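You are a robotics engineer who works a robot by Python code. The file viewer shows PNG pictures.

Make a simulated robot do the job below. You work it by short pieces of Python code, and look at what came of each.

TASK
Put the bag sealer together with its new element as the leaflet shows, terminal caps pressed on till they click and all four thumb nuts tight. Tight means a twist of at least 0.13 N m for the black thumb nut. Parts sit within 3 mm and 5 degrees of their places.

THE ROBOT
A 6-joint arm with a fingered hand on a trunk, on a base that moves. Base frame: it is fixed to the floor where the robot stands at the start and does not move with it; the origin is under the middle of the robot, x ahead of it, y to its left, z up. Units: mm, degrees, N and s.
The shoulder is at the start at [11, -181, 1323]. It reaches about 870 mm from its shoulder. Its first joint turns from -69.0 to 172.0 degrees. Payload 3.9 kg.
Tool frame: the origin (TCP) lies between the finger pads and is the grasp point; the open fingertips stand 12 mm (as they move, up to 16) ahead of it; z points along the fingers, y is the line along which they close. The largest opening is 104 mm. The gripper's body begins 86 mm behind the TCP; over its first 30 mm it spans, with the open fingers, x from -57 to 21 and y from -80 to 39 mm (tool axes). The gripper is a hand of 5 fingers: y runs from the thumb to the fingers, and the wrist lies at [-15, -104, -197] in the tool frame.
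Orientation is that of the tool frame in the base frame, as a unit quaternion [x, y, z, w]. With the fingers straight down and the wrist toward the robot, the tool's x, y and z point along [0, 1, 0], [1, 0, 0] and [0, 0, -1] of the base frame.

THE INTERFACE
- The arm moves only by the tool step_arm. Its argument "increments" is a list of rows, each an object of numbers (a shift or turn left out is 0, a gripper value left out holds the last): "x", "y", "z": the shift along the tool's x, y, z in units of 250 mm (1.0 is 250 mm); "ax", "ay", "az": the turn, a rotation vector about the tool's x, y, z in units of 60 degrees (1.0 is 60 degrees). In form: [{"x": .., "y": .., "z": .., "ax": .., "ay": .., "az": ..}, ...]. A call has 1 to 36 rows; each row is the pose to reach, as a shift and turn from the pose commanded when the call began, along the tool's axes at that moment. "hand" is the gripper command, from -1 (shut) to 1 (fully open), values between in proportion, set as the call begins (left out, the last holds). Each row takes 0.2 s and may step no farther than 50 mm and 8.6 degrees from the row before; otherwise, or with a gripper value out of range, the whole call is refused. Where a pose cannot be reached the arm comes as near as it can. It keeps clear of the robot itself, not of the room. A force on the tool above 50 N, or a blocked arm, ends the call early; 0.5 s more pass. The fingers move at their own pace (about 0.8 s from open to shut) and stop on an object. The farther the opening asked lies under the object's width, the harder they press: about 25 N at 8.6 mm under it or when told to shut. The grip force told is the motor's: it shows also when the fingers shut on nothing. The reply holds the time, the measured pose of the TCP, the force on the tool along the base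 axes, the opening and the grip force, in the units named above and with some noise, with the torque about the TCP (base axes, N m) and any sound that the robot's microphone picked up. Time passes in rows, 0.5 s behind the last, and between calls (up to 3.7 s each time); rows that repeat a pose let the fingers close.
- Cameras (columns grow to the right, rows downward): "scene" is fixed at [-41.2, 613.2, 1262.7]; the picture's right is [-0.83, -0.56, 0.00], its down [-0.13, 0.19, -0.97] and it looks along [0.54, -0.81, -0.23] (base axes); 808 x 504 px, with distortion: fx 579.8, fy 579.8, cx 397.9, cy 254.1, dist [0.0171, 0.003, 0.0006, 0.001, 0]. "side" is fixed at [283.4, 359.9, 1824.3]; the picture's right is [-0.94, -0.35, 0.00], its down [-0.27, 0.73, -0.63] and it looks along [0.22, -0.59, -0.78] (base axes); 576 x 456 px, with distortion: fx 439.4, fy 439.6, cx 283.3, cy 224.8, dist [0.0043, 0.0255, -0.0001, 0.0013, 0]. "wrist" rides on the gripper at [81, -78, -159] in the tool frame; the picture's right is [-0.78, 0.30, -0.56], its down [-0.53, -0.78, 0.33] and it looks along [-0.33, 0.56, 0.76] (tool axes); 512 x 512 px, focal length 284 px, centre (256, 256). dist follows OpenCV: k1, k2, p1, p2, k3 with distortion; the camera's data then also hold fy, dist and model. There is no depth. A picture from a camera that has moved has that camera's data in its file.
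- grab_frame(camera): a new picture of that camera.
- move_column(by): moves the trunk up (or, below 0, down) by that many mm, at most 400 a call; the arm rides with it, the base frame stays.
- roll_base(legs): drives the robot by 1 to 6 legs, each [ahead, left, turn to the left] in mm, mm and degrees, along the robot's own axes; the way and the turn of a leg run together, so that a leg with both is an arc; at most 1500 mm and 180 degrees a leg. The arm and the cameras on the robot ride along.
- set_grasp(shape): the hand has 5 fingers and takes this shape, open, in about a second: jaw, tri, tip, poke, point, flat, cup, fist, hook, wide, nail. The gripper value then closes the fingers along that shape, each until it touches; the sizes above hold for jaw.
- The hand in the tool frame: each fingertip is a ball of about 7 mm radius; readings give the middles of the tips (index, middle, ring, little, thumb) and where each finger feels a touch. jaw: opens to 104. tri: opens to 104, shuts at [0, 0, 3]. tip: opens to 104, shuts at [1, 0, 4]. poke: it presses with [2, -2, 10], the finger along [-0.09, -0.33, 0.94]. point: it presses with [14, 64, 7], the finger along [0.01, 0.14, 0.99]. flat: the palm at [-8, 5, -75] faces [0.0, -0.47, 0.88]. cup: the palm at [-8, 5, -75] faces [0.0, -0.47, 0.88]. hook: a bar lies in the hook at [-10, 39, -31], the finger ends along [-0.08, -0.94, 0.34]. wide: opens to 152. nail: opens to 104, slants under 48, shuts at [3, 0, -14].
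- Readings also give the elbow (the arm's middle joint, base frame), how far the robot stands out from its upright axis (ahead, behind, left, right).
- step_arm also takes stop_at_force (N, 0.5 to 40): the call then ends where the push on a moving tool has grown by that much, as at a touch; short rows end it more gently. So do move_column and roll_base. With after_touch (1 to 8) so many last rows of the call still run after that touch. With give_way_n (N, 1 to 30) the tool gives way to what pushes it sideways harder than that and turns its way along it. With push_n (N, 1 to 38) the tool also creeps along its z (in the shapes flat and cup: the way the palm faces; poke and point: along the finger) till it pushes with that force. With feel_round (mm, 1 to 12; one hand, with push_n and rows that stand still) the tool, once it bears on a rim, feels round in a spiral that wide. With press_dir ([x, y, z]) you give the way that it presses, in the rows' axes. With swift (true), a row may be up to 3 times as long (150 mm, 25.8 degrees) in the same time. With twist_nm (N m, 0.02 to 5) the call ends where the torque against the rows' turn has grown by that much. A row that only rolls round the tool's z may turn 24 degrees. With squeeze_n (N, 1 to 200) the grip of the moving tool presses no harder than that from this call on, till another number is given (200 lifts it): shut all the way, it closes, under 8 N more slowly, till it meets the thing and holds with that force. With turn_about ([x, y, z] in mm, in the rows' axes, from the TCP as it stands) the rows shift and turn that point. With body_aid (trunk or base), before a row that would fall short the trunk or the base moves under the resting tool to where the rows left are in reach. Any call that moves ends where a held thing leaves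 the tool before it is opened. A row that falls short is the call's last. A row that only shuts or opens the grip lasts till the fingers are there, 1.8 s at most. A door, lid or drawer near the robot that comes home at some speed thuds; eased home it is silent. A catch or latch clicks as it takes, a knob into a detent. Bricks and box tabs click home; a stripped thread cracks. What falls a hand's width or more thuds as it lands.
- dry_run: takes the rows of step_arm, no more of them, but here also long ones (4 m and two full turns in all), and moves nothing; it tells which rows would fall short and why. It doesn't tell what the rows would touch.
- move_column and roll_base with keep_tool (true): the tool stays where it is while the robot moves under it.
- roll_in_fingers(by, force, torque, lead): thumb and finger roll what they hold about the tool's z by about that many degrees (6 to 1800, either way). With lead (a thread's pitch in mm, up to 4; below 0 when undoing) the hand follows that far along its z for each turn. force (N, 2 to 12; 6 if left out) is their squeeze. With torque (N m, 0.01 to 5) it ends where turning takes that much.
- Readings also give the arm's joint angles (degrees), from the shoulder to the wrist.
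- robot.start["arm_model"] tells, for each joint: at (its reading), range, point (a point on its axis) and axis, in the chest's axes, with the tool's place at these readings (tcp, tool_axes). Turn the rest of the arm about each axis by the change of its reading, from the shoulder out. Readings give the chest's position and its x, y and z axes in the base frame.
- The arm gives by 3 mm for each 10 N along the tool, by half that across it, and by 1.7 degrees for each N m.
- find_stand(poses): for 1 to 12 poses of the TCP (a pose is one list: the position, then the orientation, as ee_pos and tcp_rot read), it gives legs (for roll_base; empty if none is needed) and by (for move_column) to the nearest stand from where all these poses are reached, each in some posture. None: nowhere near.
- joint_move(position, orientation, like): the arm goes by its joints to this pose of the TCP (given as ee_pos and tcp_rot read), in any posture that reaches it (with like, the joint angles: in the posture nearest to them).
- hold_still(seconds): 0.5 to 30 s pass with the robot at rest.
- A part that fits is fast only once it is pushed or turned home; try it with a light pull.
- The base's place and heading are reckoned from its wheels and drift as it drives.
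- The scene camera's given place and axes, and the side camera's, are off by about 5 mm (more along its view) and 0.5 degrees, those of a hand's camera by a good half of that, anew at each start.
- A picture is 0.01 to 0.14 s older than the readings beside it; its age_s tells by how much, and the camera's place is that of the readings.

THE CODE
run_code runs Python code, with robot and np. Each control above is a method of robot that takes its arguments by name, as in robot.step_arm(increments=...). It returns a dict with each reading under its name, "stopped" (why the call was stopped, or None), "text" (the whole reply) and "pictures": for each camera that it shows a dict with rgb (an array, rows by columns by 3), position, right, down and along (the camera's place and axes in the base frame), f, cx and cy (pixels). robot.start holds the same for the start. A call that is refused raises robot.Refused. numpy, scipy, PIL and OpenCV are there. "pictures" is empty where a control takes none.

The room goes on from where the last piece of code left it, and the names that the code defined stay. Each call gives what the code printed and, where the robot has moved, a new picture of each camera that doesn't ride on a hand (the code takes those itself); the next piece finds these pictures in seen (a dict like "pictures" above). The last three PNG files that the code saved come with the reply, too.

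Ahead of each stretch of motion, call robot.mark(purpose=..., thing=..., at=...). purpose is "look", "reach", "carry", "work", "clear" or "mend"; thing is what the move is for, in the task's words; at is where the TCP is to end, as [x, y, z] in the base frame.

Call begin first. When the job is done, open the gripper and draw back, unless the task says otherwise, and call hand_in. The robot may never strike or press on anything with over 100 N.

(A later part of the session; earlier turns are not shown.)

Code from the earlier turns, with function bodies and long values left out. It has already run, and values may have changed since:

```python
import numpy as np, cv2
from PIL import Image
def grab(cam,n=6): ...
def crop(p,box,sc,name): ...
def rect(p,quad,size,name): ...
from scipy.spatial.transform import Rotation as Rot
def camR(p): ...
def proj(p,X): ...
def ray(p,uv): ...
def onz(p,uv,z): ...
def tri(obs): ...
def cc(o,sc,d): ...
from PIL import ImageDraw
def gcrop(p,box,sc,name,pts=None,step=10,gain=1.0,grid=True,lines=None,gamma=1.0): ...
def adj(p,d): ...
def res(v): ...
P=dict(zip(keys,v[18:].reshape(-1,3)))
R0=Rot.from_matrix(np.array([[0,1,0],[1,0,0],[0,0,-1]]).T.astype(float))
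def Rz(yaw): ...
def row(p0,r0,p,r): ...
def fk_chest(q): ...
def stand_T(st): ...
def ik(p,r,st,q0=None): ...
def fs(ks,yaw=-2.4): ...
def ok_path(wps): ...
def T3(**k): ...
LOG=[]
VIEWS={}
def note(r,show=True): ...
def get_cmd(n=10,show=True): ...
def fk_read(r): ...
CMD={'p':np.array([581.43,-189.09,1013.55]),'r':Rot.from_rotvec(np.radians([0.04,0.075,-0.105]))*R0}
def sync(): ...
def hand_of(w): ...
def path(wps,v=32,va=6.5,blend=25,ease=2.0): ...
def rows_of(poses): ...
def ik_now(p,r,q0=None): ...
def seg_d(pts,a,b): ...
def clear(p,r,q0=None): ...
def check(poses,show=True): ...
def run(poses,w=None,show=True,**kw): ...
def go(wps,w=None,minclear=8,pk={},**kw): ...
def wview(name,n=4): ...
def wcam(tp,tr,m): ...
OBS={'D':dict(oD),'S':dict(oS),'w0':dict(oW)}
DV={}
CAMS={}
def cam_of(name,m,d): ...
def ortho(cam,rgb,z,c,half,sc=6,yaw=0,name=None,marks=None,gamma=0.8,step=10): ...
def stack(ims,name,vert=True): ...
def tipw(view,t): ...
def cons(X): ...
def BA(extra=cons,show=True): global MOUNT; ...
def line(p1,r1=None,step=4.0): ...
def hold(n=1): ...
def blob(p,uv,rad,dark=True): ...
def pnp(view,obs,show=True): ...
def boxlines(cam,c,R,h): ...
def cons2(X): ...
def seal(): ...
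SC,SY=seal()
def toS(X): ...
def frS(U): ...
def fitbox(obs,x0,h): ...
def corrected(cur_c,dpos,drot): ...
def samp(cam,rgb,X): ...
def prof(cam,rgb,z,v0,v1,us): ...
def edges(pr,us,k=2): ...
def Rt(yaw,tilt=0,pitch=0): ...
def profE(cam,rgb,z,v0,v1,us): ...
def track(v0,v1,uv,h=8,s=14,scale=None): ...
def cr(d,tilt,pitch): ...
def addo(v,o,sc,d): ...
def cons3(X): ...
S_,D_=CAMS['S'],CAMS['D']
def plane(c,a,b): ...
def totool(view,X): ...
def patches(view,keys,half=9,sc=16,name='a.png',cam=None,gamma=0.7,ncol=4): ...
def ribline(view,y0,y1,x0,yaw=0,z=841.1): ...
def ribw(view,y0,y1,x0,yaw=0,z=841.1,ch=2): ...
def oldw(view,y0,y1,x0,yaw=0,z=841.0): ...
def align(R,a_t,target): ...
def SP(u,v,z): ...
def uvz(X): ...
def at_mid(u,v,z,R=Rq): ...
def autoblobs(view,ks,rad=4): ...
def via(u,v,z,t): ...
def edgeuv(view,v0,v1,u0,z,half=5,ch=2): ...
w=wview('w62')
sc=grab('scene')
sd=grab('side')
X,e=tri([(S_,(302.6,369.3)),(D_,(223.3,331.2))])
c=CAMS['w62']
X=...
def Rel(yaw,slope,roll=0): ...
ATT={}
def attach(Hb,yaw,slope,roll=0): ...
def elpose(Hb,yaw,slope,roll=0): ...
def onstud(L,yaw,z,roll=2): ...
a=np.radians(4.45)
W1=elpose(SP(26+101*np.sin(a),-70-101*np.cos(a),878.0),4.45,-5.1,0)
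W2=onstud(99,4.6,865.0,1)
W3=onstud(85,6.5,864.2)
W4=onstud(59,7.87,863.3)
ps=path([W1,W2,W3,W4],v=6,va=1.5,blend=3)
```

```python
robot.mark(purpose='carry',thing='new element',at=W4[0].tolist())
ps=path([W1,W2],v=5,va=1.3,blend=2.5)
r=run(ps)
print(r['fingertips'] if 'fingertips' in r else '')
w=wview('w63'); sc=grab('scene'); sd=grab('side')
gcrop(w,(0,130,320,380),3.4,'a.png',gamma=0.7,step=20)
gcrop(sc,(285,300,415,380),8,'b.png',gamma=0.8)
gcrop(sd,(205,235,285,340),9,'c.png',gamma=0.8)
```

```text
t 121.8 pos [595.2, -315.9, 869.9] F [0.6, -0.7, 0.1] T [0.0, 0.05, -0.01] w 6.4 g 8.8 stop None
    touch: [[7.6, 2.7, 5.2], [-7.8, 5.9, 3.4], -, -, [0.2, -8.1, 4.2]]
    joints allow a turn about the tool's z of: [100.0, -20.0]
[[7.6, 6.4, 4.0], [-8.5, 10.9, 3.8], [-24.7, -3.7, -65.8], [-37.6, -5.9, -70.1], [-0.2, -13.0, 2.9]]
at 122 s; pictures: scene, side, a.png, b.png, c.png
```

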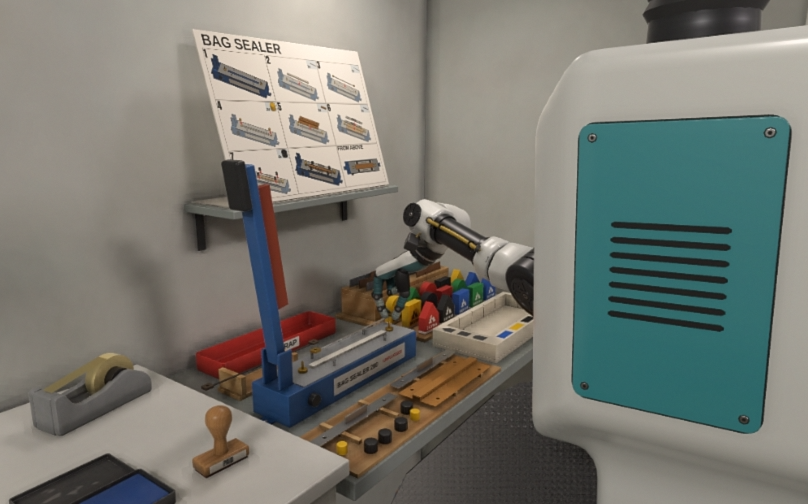

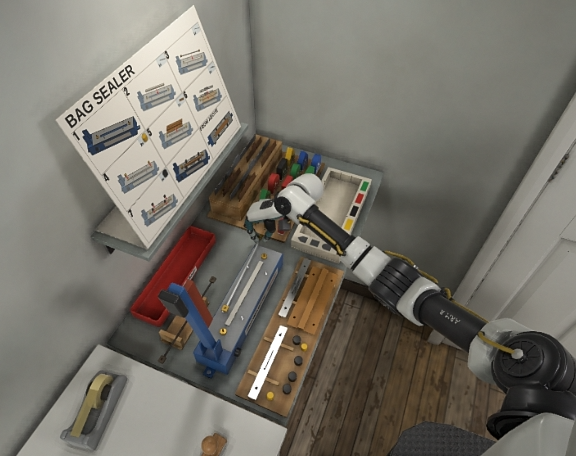

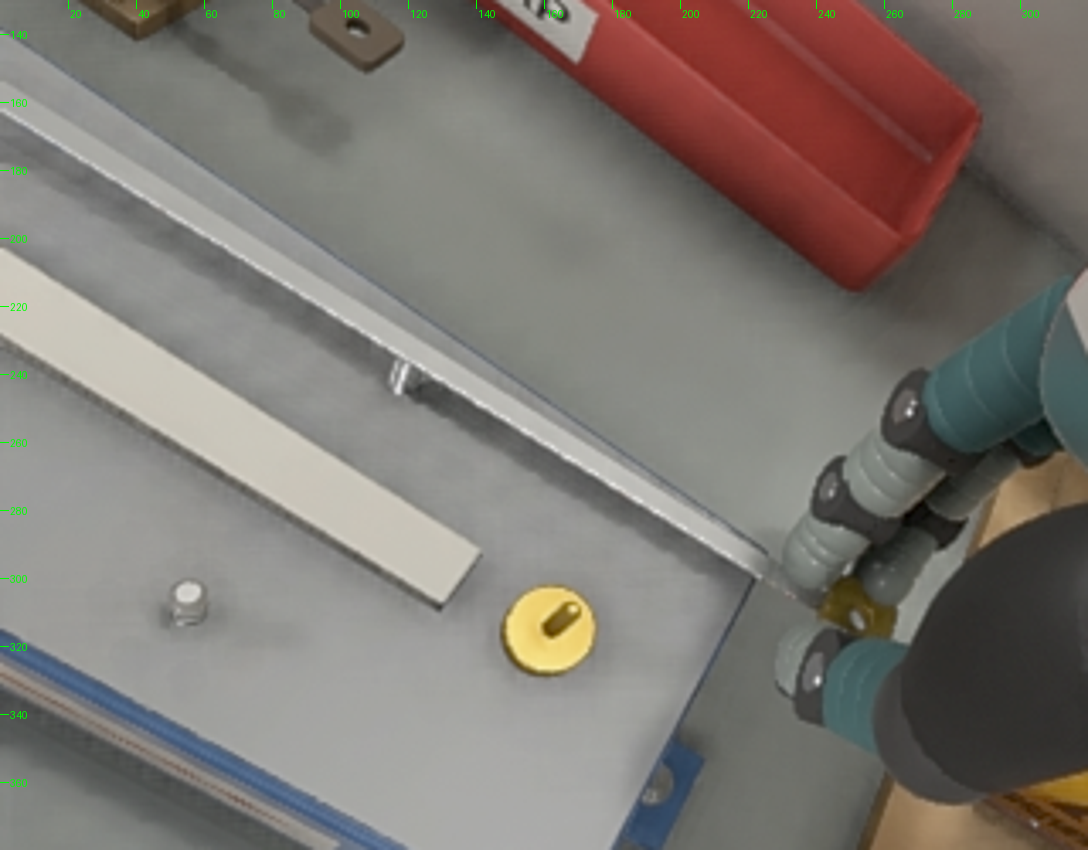

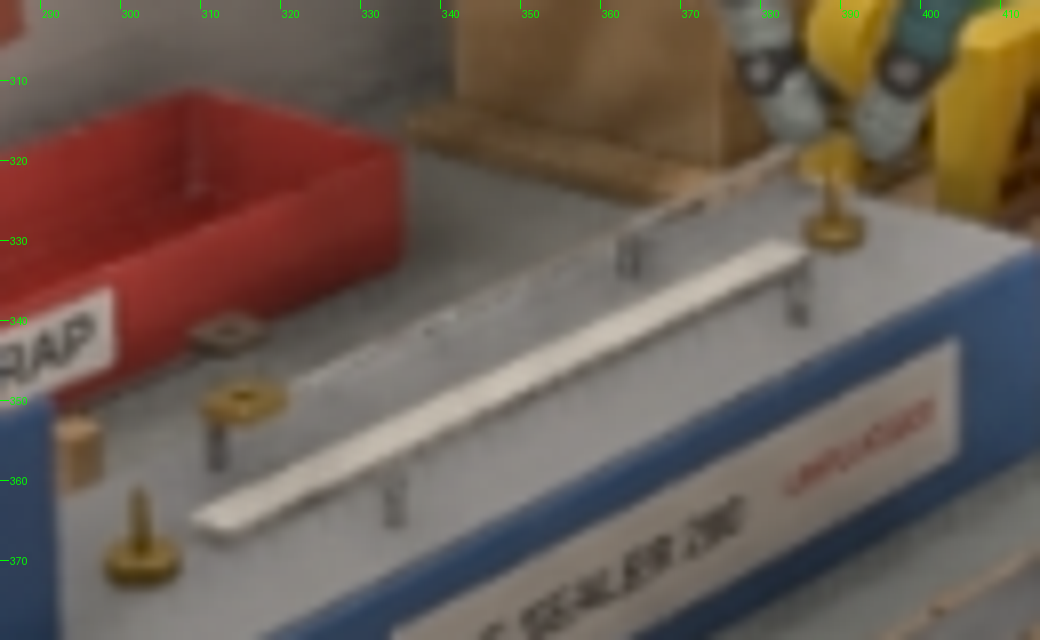

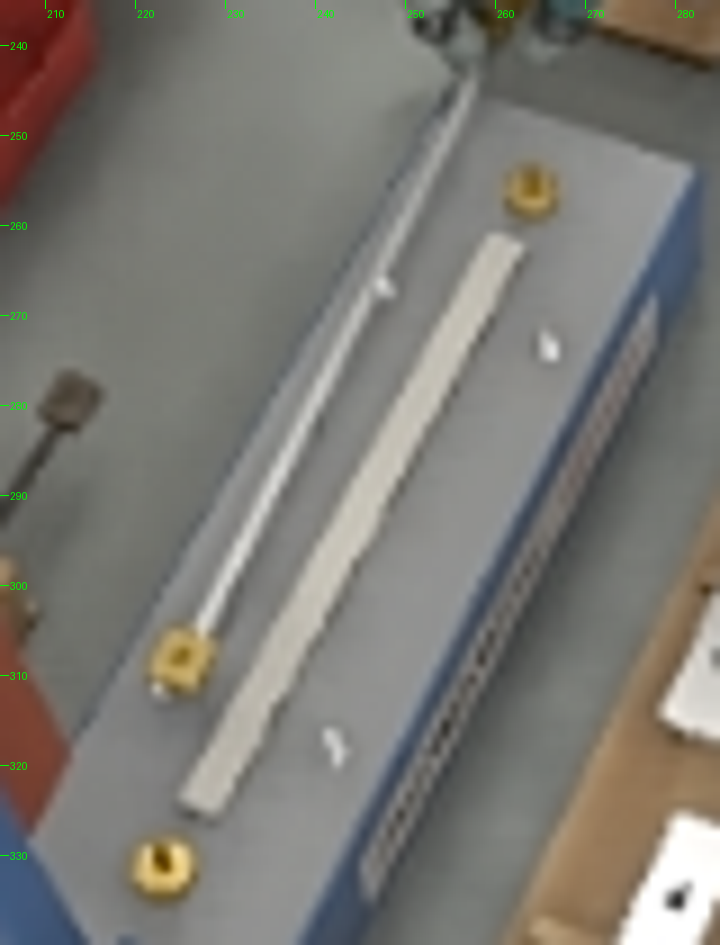

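```python
DV['w63']=DV['w62'].copy()
org=patches('w63',['tB','tBtop','sFF','spFB','spFF','b1F','sFB'],half=14,sc=10)
stack([gcrop(sc,(298,342,328,376),16,'t.jpg',gamma=0.8,step=5),gcrop(sd,(213,300,237,336),16,'t.jpg',gamma=0.8,step=5)],'b.png',vert=False)
gcrop(w,(225,285,275,330),16,'c.png',gamma=0.6,step=5)
```

```text
at 122 s; pictures: a.png, b.png, c.png
```

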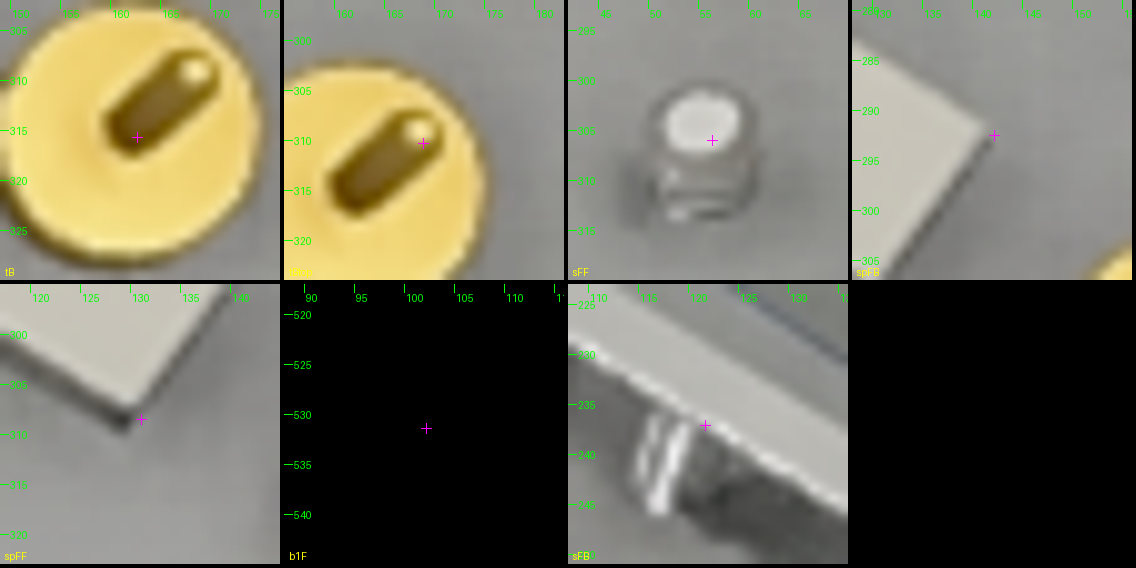

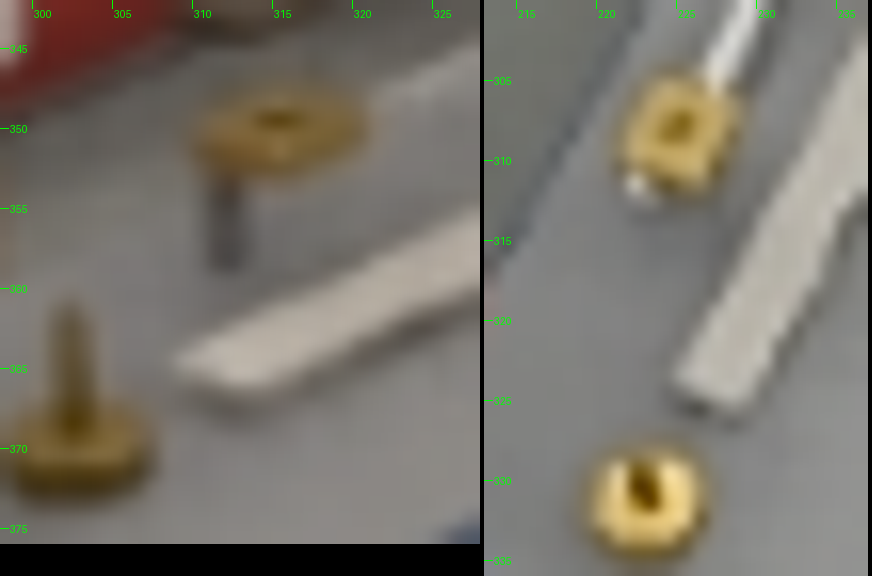

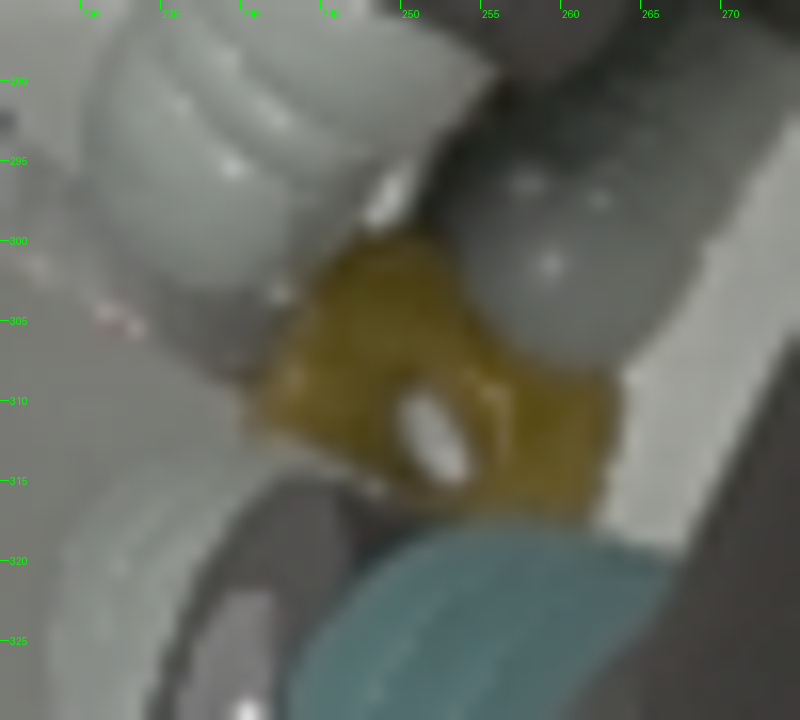

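```python
OBS['w63']=dict(tB=(161.9,314.8),tBtop=(168.5,309.2),sFF=(55.4,304.2),spFB=(141.3,291.7),spFF=(130.1,307.3))
c=pnp('w63',OBS['w63'])
X,e=tri([(S_,(315.3,349.5)),(D_,(225.1,308.0))]); print('near top',uvz(X),e)
for z in (865,866,867,868):
    X=onz(c,(252.1,312.2),z); print(z,uvz(X).round(2),totool('w63',X).round(2))
def ribprof(view,v,z,u0,half=7,L=5):
    c=CAMS[view]; us=np.arange(-half,half,.1); vs=np.arange(v-L,v+L,.5); U,V=np.meshgrid(us,vs)
    return us,U,V
def ribimg(view,Hb,Nb,s0,s1,half=8,sc=5,name='a.png'):
    c=CAMS[view]; d=(Nb-Hb)/np.linalg.norm(Nb-Hb); n=np.cross(d,[0,0,1]); n/=np.linalg.norm(n)
    ss=np.arange(s0,s1,1/sc); us=np.arange(-half,half,1/(4*sc)); Sg,U=np.meshgrid(ss,us)
    X=Hb+Sg[...,None]*d+U[...,None]*n+np.array([0,0,0.8])
    uv=(proj(c,X.reshape(-1,3))-.5).reshape(*U.shape,2).astype(np.float32)
    o=cv2.remap(VIEWS[view]['rgb'],uv[...,0],uv[...,1],cv2.INTER_CUBIC); im=Image.fromarray(o); dr=ImageDraw.Draw(im)
    for k in (-2.5,0,2.5):
        for x in range(0,im.width,40): dr.line([(x,(k+half)*4*sc),(x+8,(k+half)*4*sc)],fill=(255,0,255))
    im.save(name); return im
ribimg('w63',SP(33.6,-168.6,865.0),SP(20,66.8,867.5),10,200,sc=5)
```

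```text
w63 [-0.85 -0.33  0.3  -0.02 -0.02  0.17] {'tB': [0.1, -0.1], 'tBtop': [-0.3, -0.0], 'sFF': [-0.2, 0.5], 'spFB': [0.2, -0.3], 'spFF': [0.3, 0.1]}
near top [ 20.13  67.05 873.21] [[0.0, -0.0], [-0.0, 0.0]]
865 [  34.04 -170.03  865.  ] [-6.8   0.33  4.73]
866 [  33.5  -169.64  866.  ] [-6.3  -0.14  3.74]
867 [  32.96 -169.25  867.  ] [-5.79 -0.61  2.76]
868 [  32.42 -168.86  868.  ] [-5.28 -1.07  1.77]
at 122 s; pictures: a.png
```

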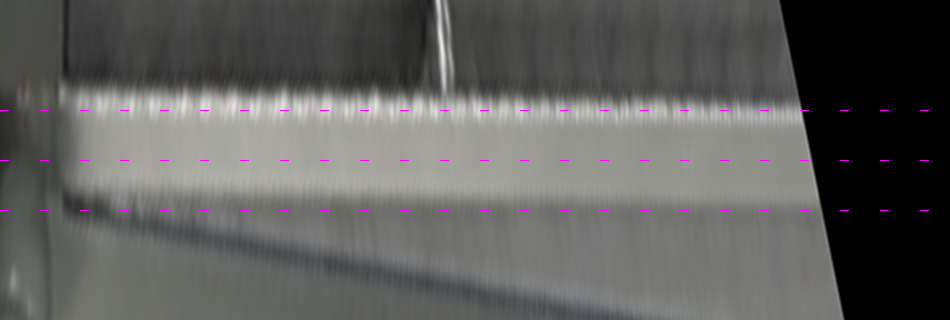

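```python
attach(SP(33.1,-169.3,865.0),3.15,0.92,1)
print(ATT['t'])
W3=onstud(86,6.0,864.1); W4=onstud(59,7.87,863.0)
ps=path([W3,W4],v=6,va=1.5,blend=4); check(ps)
robot.mark(purpose='carry',thing='new element',at=W4[0].tolist())
r=run(ps)
def look3(name,boxs=(292,342,322,376),boxd=(211,312,235,340)):
    global w,sc,sd
    w=wview(name); sc=grab('scene',10); sd=grab('side',10)
    stack([gcrop(sc,boxs,18,'t.jpg',gamma=0.8,step=5),gcrop(sd,boxd,21,'t.jpg',gamma=0.8,step=5)],'b.png',vert=False)
look3('w64')
gcrop(w,(60,200,320,380),4,'a.png',gamma=0.7,step=20)
print(r['fingertips'])
```

```text
[-6.26 -1.38  4.39]
9 rows {'lever': ('cam', 212), 'shelf': ('hand', 129)} q [ 43.  35.   0.  60.  47. -72. -23.] elbow [ 223. -166. 1032.] every row is in reach
t 123.9 pos [596.0, -274.8, 868.1] F [-0.4, 0.6, 0.0] T [-0.01, -0.01, -0.02] w 6.4 g 8.0 stop None
    touch: [[8.5, 3.4, 4.6], [-8.0, 6.0, 2.8], -, -, [0.2, -7.7, 3.5]]
    joints allow a turn about the tool's z of: [110.0, -20.0]
[[7.6, 6.4, 4.0], [-8.2, 10.8, 3.1], [-24.7, -3.7, -65.8], [-37.6, -5.9, -70.1], [-0.2, -13.0, 2.9]]
at 124 s; pictures: scene, side, b.png, a.png
```

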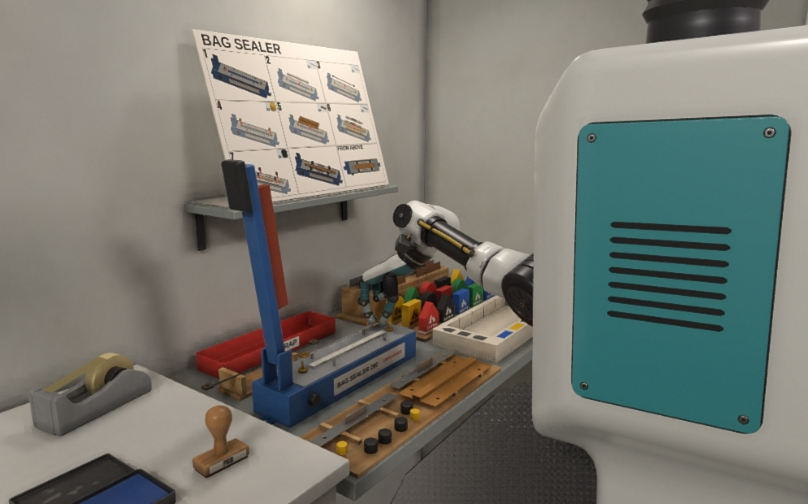

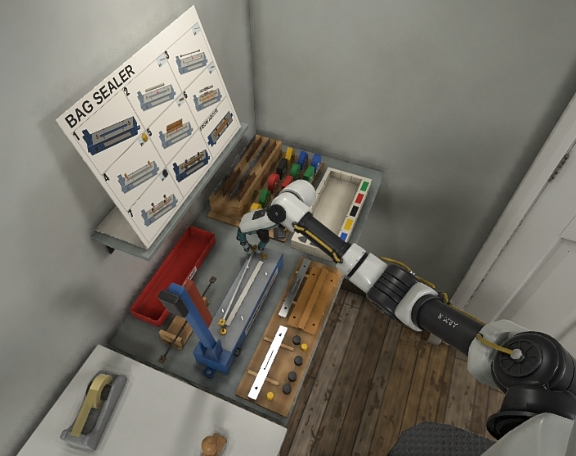

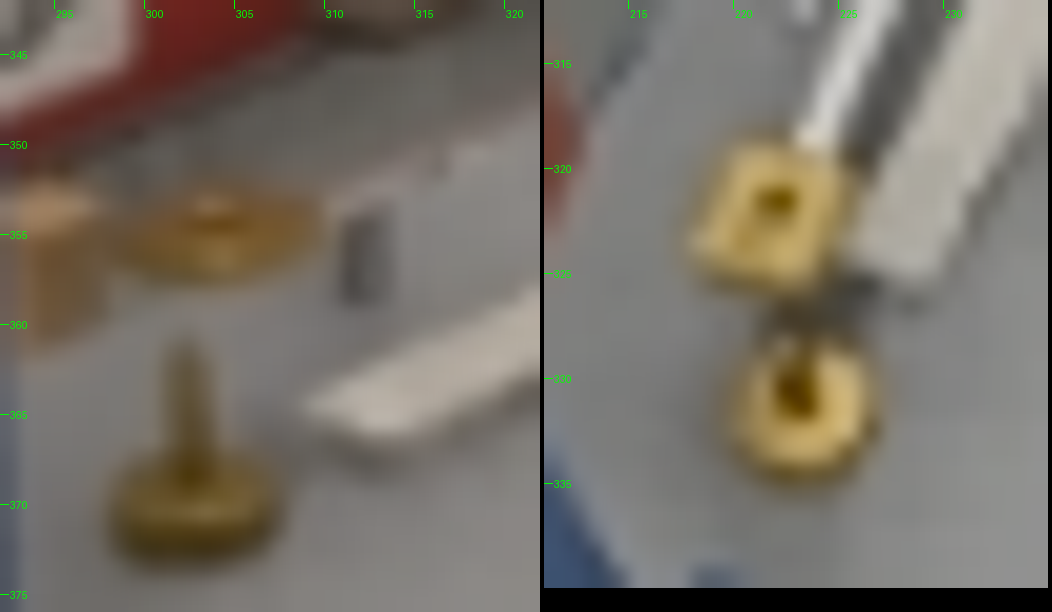

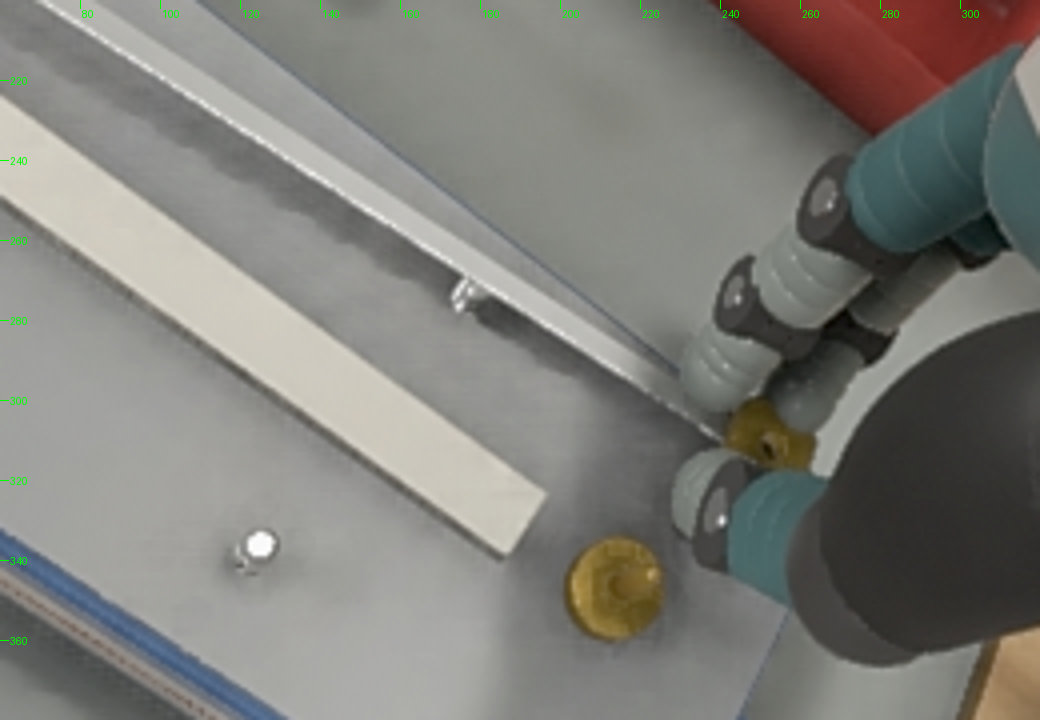

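```python
X,e=tri([(S_,(303.8,354.2)),(D_,(221.9,322.1))]); print('near top',uvz(X),e)
DV['w64']=DV['w63'].copy()
org=patches('w64',['tB','tBtop','sFF','spFB','spFF','sFB'],half=14,sc=10)
gcrop(w,(225,285,275,330),16,'c.png',gamma=0.6,step=5)
```

```text
near top [  7.1  106.85 881.52] [[0.2, -0.0], [-0.1, 0.1]]
at 124 s; pictures: a.png, c.png
```

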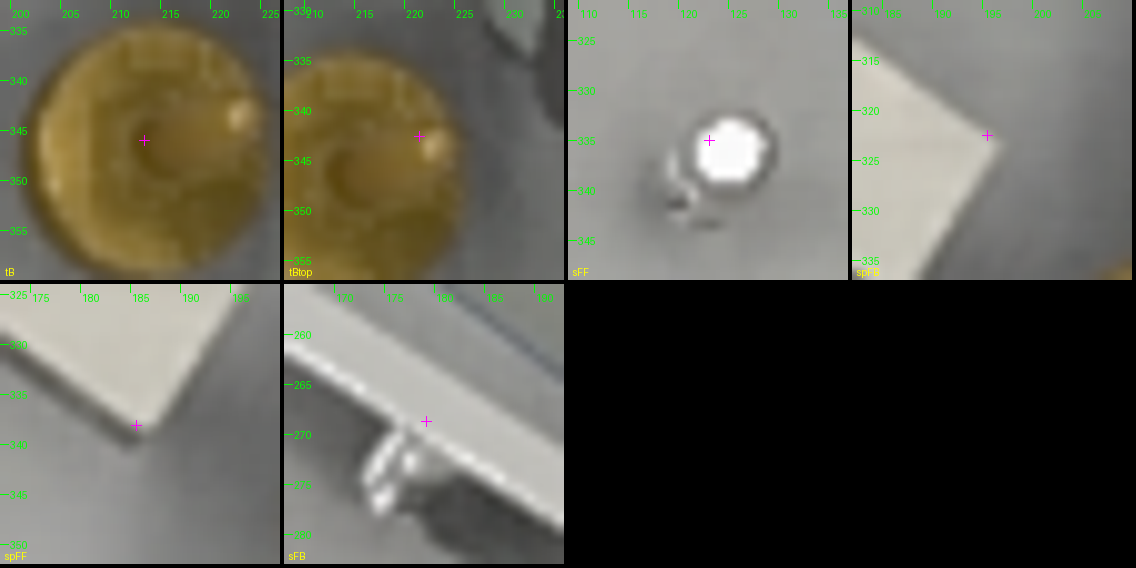

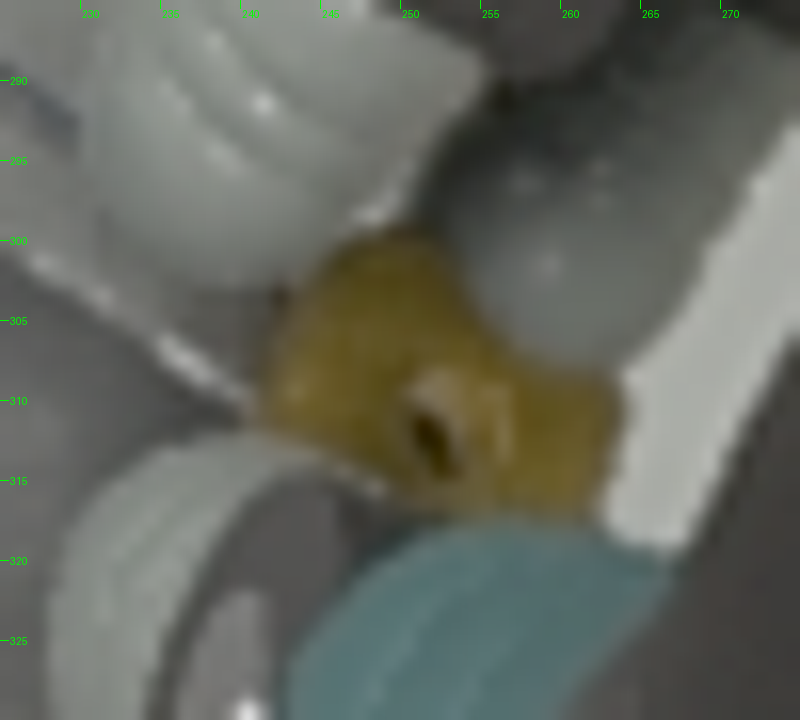

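```python
OBS['w64']=dict(tB=(214.6,346.8),tBtop=(222.5,343.7),sFF=(125.0,336.1),spFB=(196.7,323.4),spFF=(186.8,339.3))
c=pnp('w64',OBS['w64'])
for z in (863,864,865,866):
    X=onz(c,(252.1,312.6),z); print(z,uvz(X).round(2),totool('w64',X).round(2))
ims=[ribimg('w64',SP(34.2,-127.6,862.9),SP(7.1,106.85,877.6),10,230,sc=5),ribimg('w63',SP(33.1,-169.3,865.0),SP(20.1,67.0,868.8),10,230,sc=5),ribimg('w62',SP(13.7,-171.5,878.3),SP(16.7,64.3,857.1),10,230,sc=5)]
stack(ims,'a.png')
for L in LOG[-3:]: print(L['tcp_rot'],(Rot.from_quat(L['tcp_rot'])*R0.inv()).as_euler('ZXY',degrees=True).round(2),(L['cmd'][1]*R0.inv()).as_euler('ZXY',degrees=True).round(2))
```

```text
w64 [-0.88  0.6   0.49 -0.01  0.01  0.05] {'tB': [-0.0, 0.1], 'tBtop': [0.3, -0.1], 'sFF': [-0.4, 0.2], 'spFB': [-0.1, 0.1], 'spFF': [0.1, -0.2]}
863 [  34.77 -128.28  863.  ] [-6.97  0.11  4.84]
864 [  34.24 -127.97  864.  ] [-6.47 -0.34  3.88]
865 [  33.7  -127.67  865.  ] [-5.98 -0.8   2.92]
866 [  33.17 -127.37  866.  ] [-5.48 -1.25  1.96]
[0.722, 0.692, 0.005, 0.03] [-2.48 -1.96 -2.88] [-2.51 -2.   -3.  ]
[0.689, 0.724, 0.036, -0.012] [ 2.91  3.84 -2.04] [ 2.76  3.81 -2.07]
[0.661, 0.749, 0.04, -0.032] [ 7.19  5.78 -1.01] [ 7.44  6.07 -1.15]
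at 124 s; pictures: a.png
```

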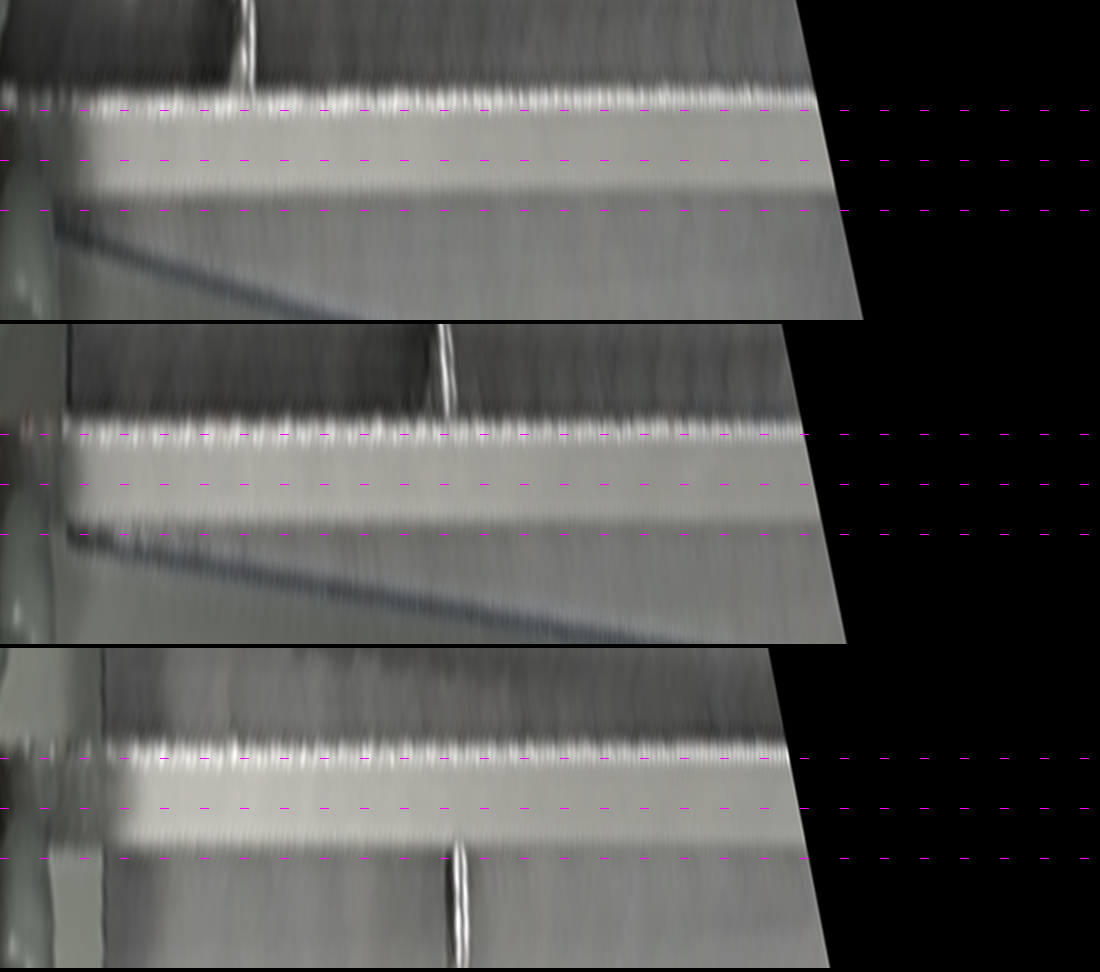

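```python
def elstate(H,N):
    H=np.array(H,float);N=np.array(N,float);d=N-H
    return SP(*H),np.degrees(np.arctan2(-d[0],d[1])),np.degrees(np.arctan2(d[2],np.hypot(d[0],d[1])))
attach(*elstate((33.8,-127.7,863.2),(6.6,106.8,877.5)),2)
def bynear(Nu,Nv,yaw,Hz,Nz,roll=2):
    a=np.radians(yaw); Lh=np.sqrt(236**2-(Nz-Hz)**2); H=(Nu+Lh*np.sin(a),Nv-Lh*np.cos(a),Hz)
    return elpose(*elstate(H,(Nu,Nv,Nz)),roll),H
W5,H=bynear(-0.4,118.0,8.0,863.4,878.0); print(H)
ps=path([W5],v=3.5,va=0.8); check(ps)
robot.mark(purpose='carry',thing='new element',at=W5[0].tolist())
r=run(ps)
look3('w65')
print(r['fingertips'],(Rot.from_quat(r['tcp_rot'])*R0.inv()).as_euler('ZXY',degrees=True).round(2),(CMD['r']*R0.inv()).as_euler('ZXY',degrees=True).round(2))
DV['w65']=DV['w64'].copy()
org=patches('w65',['tB','tBtop','sFF','spFB','spFF','sFB'],half=14,sc=10)
gcrop(w,(170,260,290,370),8,'c.png',gamma=0.6,step=10)
```

```text
(np.float64(32.38193958665048), np.float64(-115.25562037588116), 863.4)
6 rows {'lever': ('cam', 203), 'shelf': ('hand', 129)} q [ 42.  34.   0.  63.  47. -73. -23.] elbow [ 220. -164. 1026.] every row is in reach
t 125.4 pos [596.1, -262.6, 869.7] F [0.1, 0.4, 1.1] T [0.0, 0.02, -0.01] w 6.5 g 8.8 stop None
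    touch: [[7.7, 2.9, 5.7], [-8.1, 6.0, 3.1], -, -, [-0.6, -7.2, 2.9]]
    joints allow a turn about the tool's z of: [110.0, -20.0]
[[7.6, 6.4, 4.0], [-8.2, 10.8, 3.1], [-24.7, -3.7, -65.8], [-37.6, -5.9, -70.1], [-0.2, -13.0, 2.9]] [ 8.84  6.17 -1.21] [ 8.82  6.15 -1.16]
at 125 s; pictures: scene, side, b.png, a.png, c.png
```

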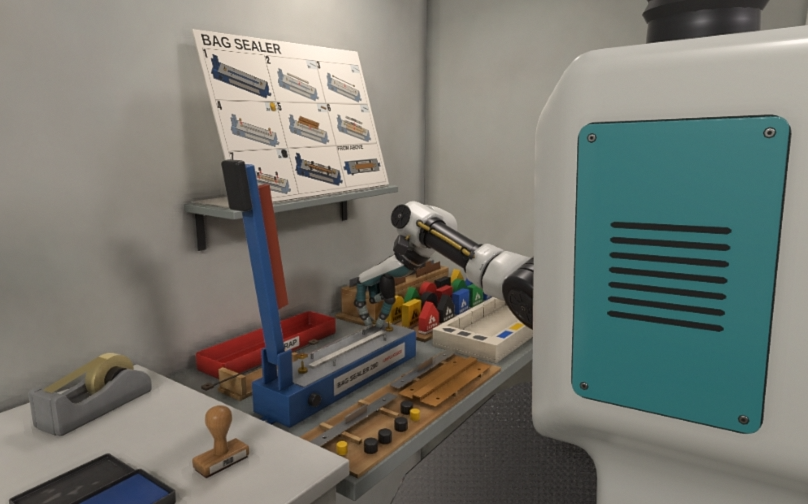

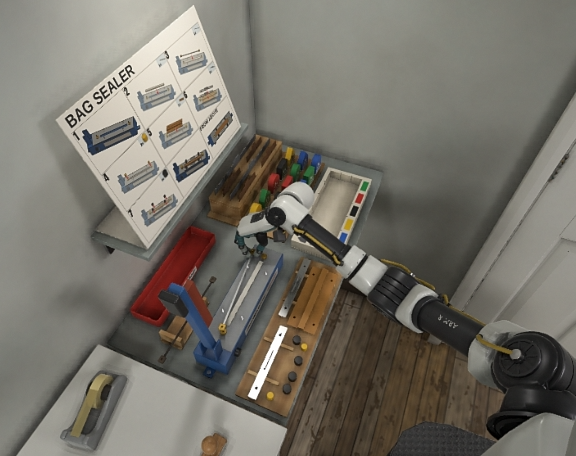

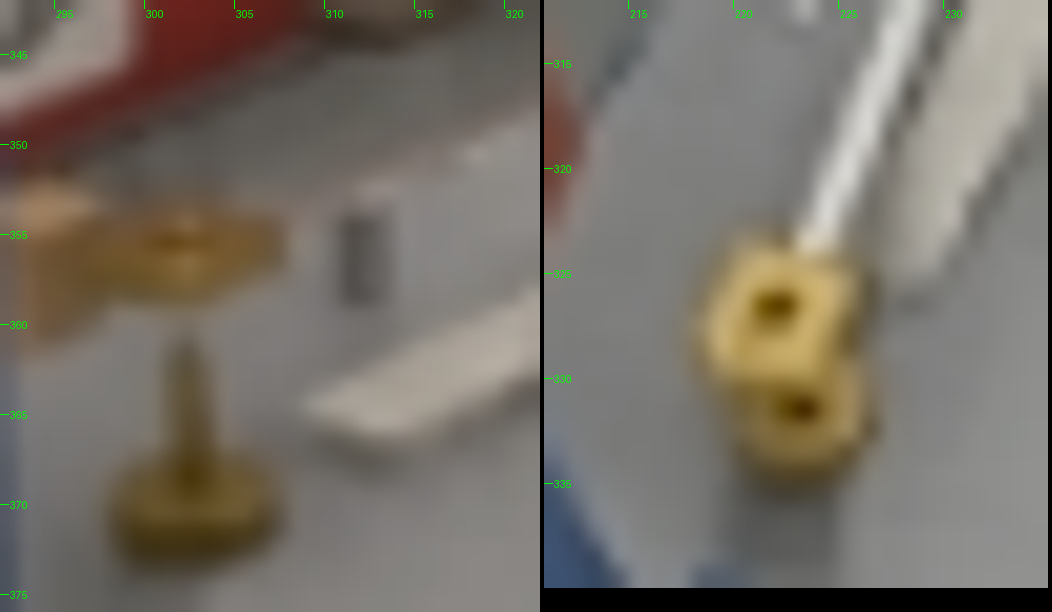

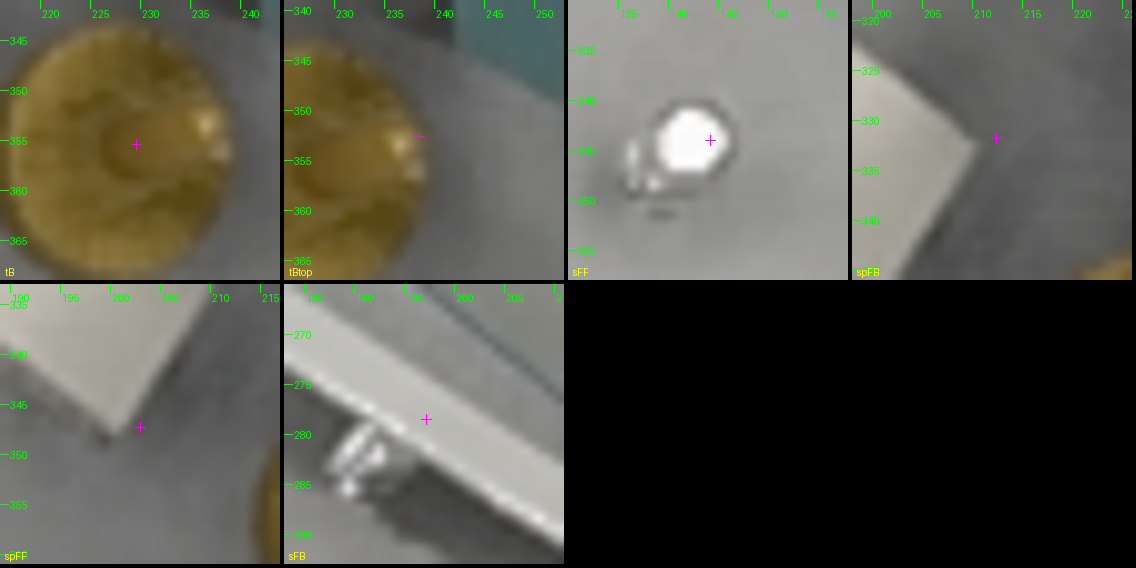

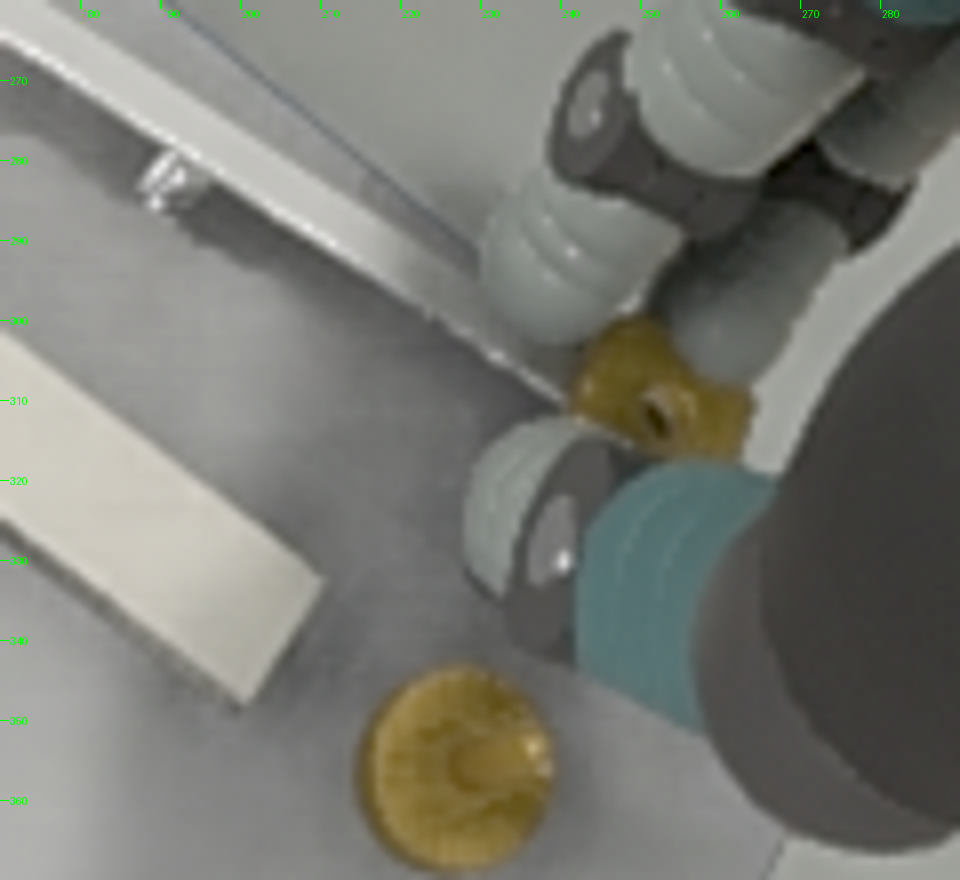

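```python
X,e=tri([(S_,(302.2,355.4)),(D_,(221.9,326.9))]); print('near top',uvz(X),e)
OBS['w65']=dict(tB=(228.2,355.9),tBtop=(236.4,353.5),sFF=(142.2,344.1),spFB=(210.6,332.5),spFF=(200.7,348.2))
c=pnp('w65',OBS['w65'])
for z in (864,865,866,867):
    X=onz(c,(252.1,312.4),z); print(z,uvz(X).round(2),totool('w65',X).round(2))
ims=[ribimg('w65',SP(32.4,-115.8,864.0),SP(0,118,881),10,230,sc=5)]
stack(ims,'a.png')
```

```text
near top [ -0.31 118.65 885.24] [[-0.3, 0.0], [0.2, -0.1]]
w65 [ 0.03 -0.19  0.73 -0.01  0.01  0.1 ] {'tB': [-0.3, 0.1], 'tBtop': [0.3, -0.2], 'sFF': [-0.3, 0.5], 'spFB': [0.0, -0.1], 'spFF': [0.5, -0.2]}
864 [  34.15 -116.29  864.  ] [-6.64 -0.01  4.31]
865 [  33.61 -116.    865.  ] [-6.15 -0.46  3.35]
866 [  33.07 -115.72  866.  ] [-5.65 -0.91  2.39]
867 [  32.53 -115.43  867.  ] [-5.16 -1.37  1.43]
at 125 s; pictures: a.png
```

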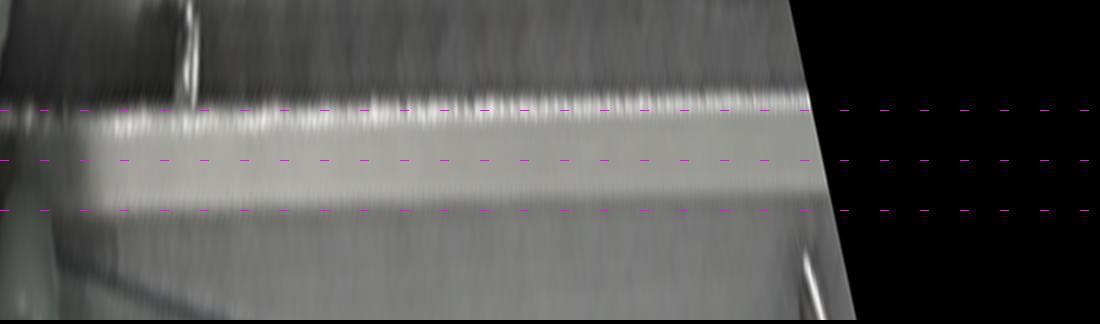

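```python
attach(*elstate((33.5,-115.6,863.4),(-0.5,117.3,881.3)),2)
W6,H=bynear(-0.1,118.0,8.25,865.6,871.0); print(H)
W7,H=bynear(-0.1,118.0,8.25,867.5,866.0); print(H)
ps=path([W6,W7],v=3.5,va=0.6,blend=1); check(ps)
robot.mark(purpose='carry',thing='new element',at=W7[0].tolist())
r=run(ps)
look3('w66')
print(r['fingertips'],(Rot.from_quat(r['tcp_rot'])*R0.inv()).as_euler('ZXY',degrees=True).round(2),(CMD['r']*R0.inv()).as_euler('ZXY',degrees=True).round(2))
gcrop(w,(170,260,290,370),8,'c.png',gamma=0.6,step=10)
```

```text
(np.float64(33.75539270374719), np.float64(-115.49657895754078), 865.6)
(np.float64(33.76357476097712), np.float64(-115.55300962395606), 867.5)
10 rows {'lever': ('cam', 190), 'shelf': ('hand', 127)} q [ 40.  33.   0.  67.  42. -72. -21.] elbow [ 216. -159. 1017.] every row is in reach
t 127.5 pos [597.1, -262.3, 873.0] F [0.7, -1.2, 1.4] T [0.02, -0.02, -0.02] w 6.5 g 8.3 stop None
    touch: [[8.7, 3.6, 4.9], [-7.8, 6.2, 2.5], -, -, [-0.4, -6.7, 2.7]]
    joints allow a turn about the tool's z of: [110.0, -30.0]
[[7.6, 6.4, 4.0], [-8.2, 10.8, 3.1], [-24.7, -3.7, -65.8], [-37.6, -5.9, -70.1], [-0.2, -13.0, 2.9]] [ 8.78  1.78 -1.19] [ 8.75  1.44 -0.91]
at 128 s; pictures: scene, side, b.png, c.png
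```

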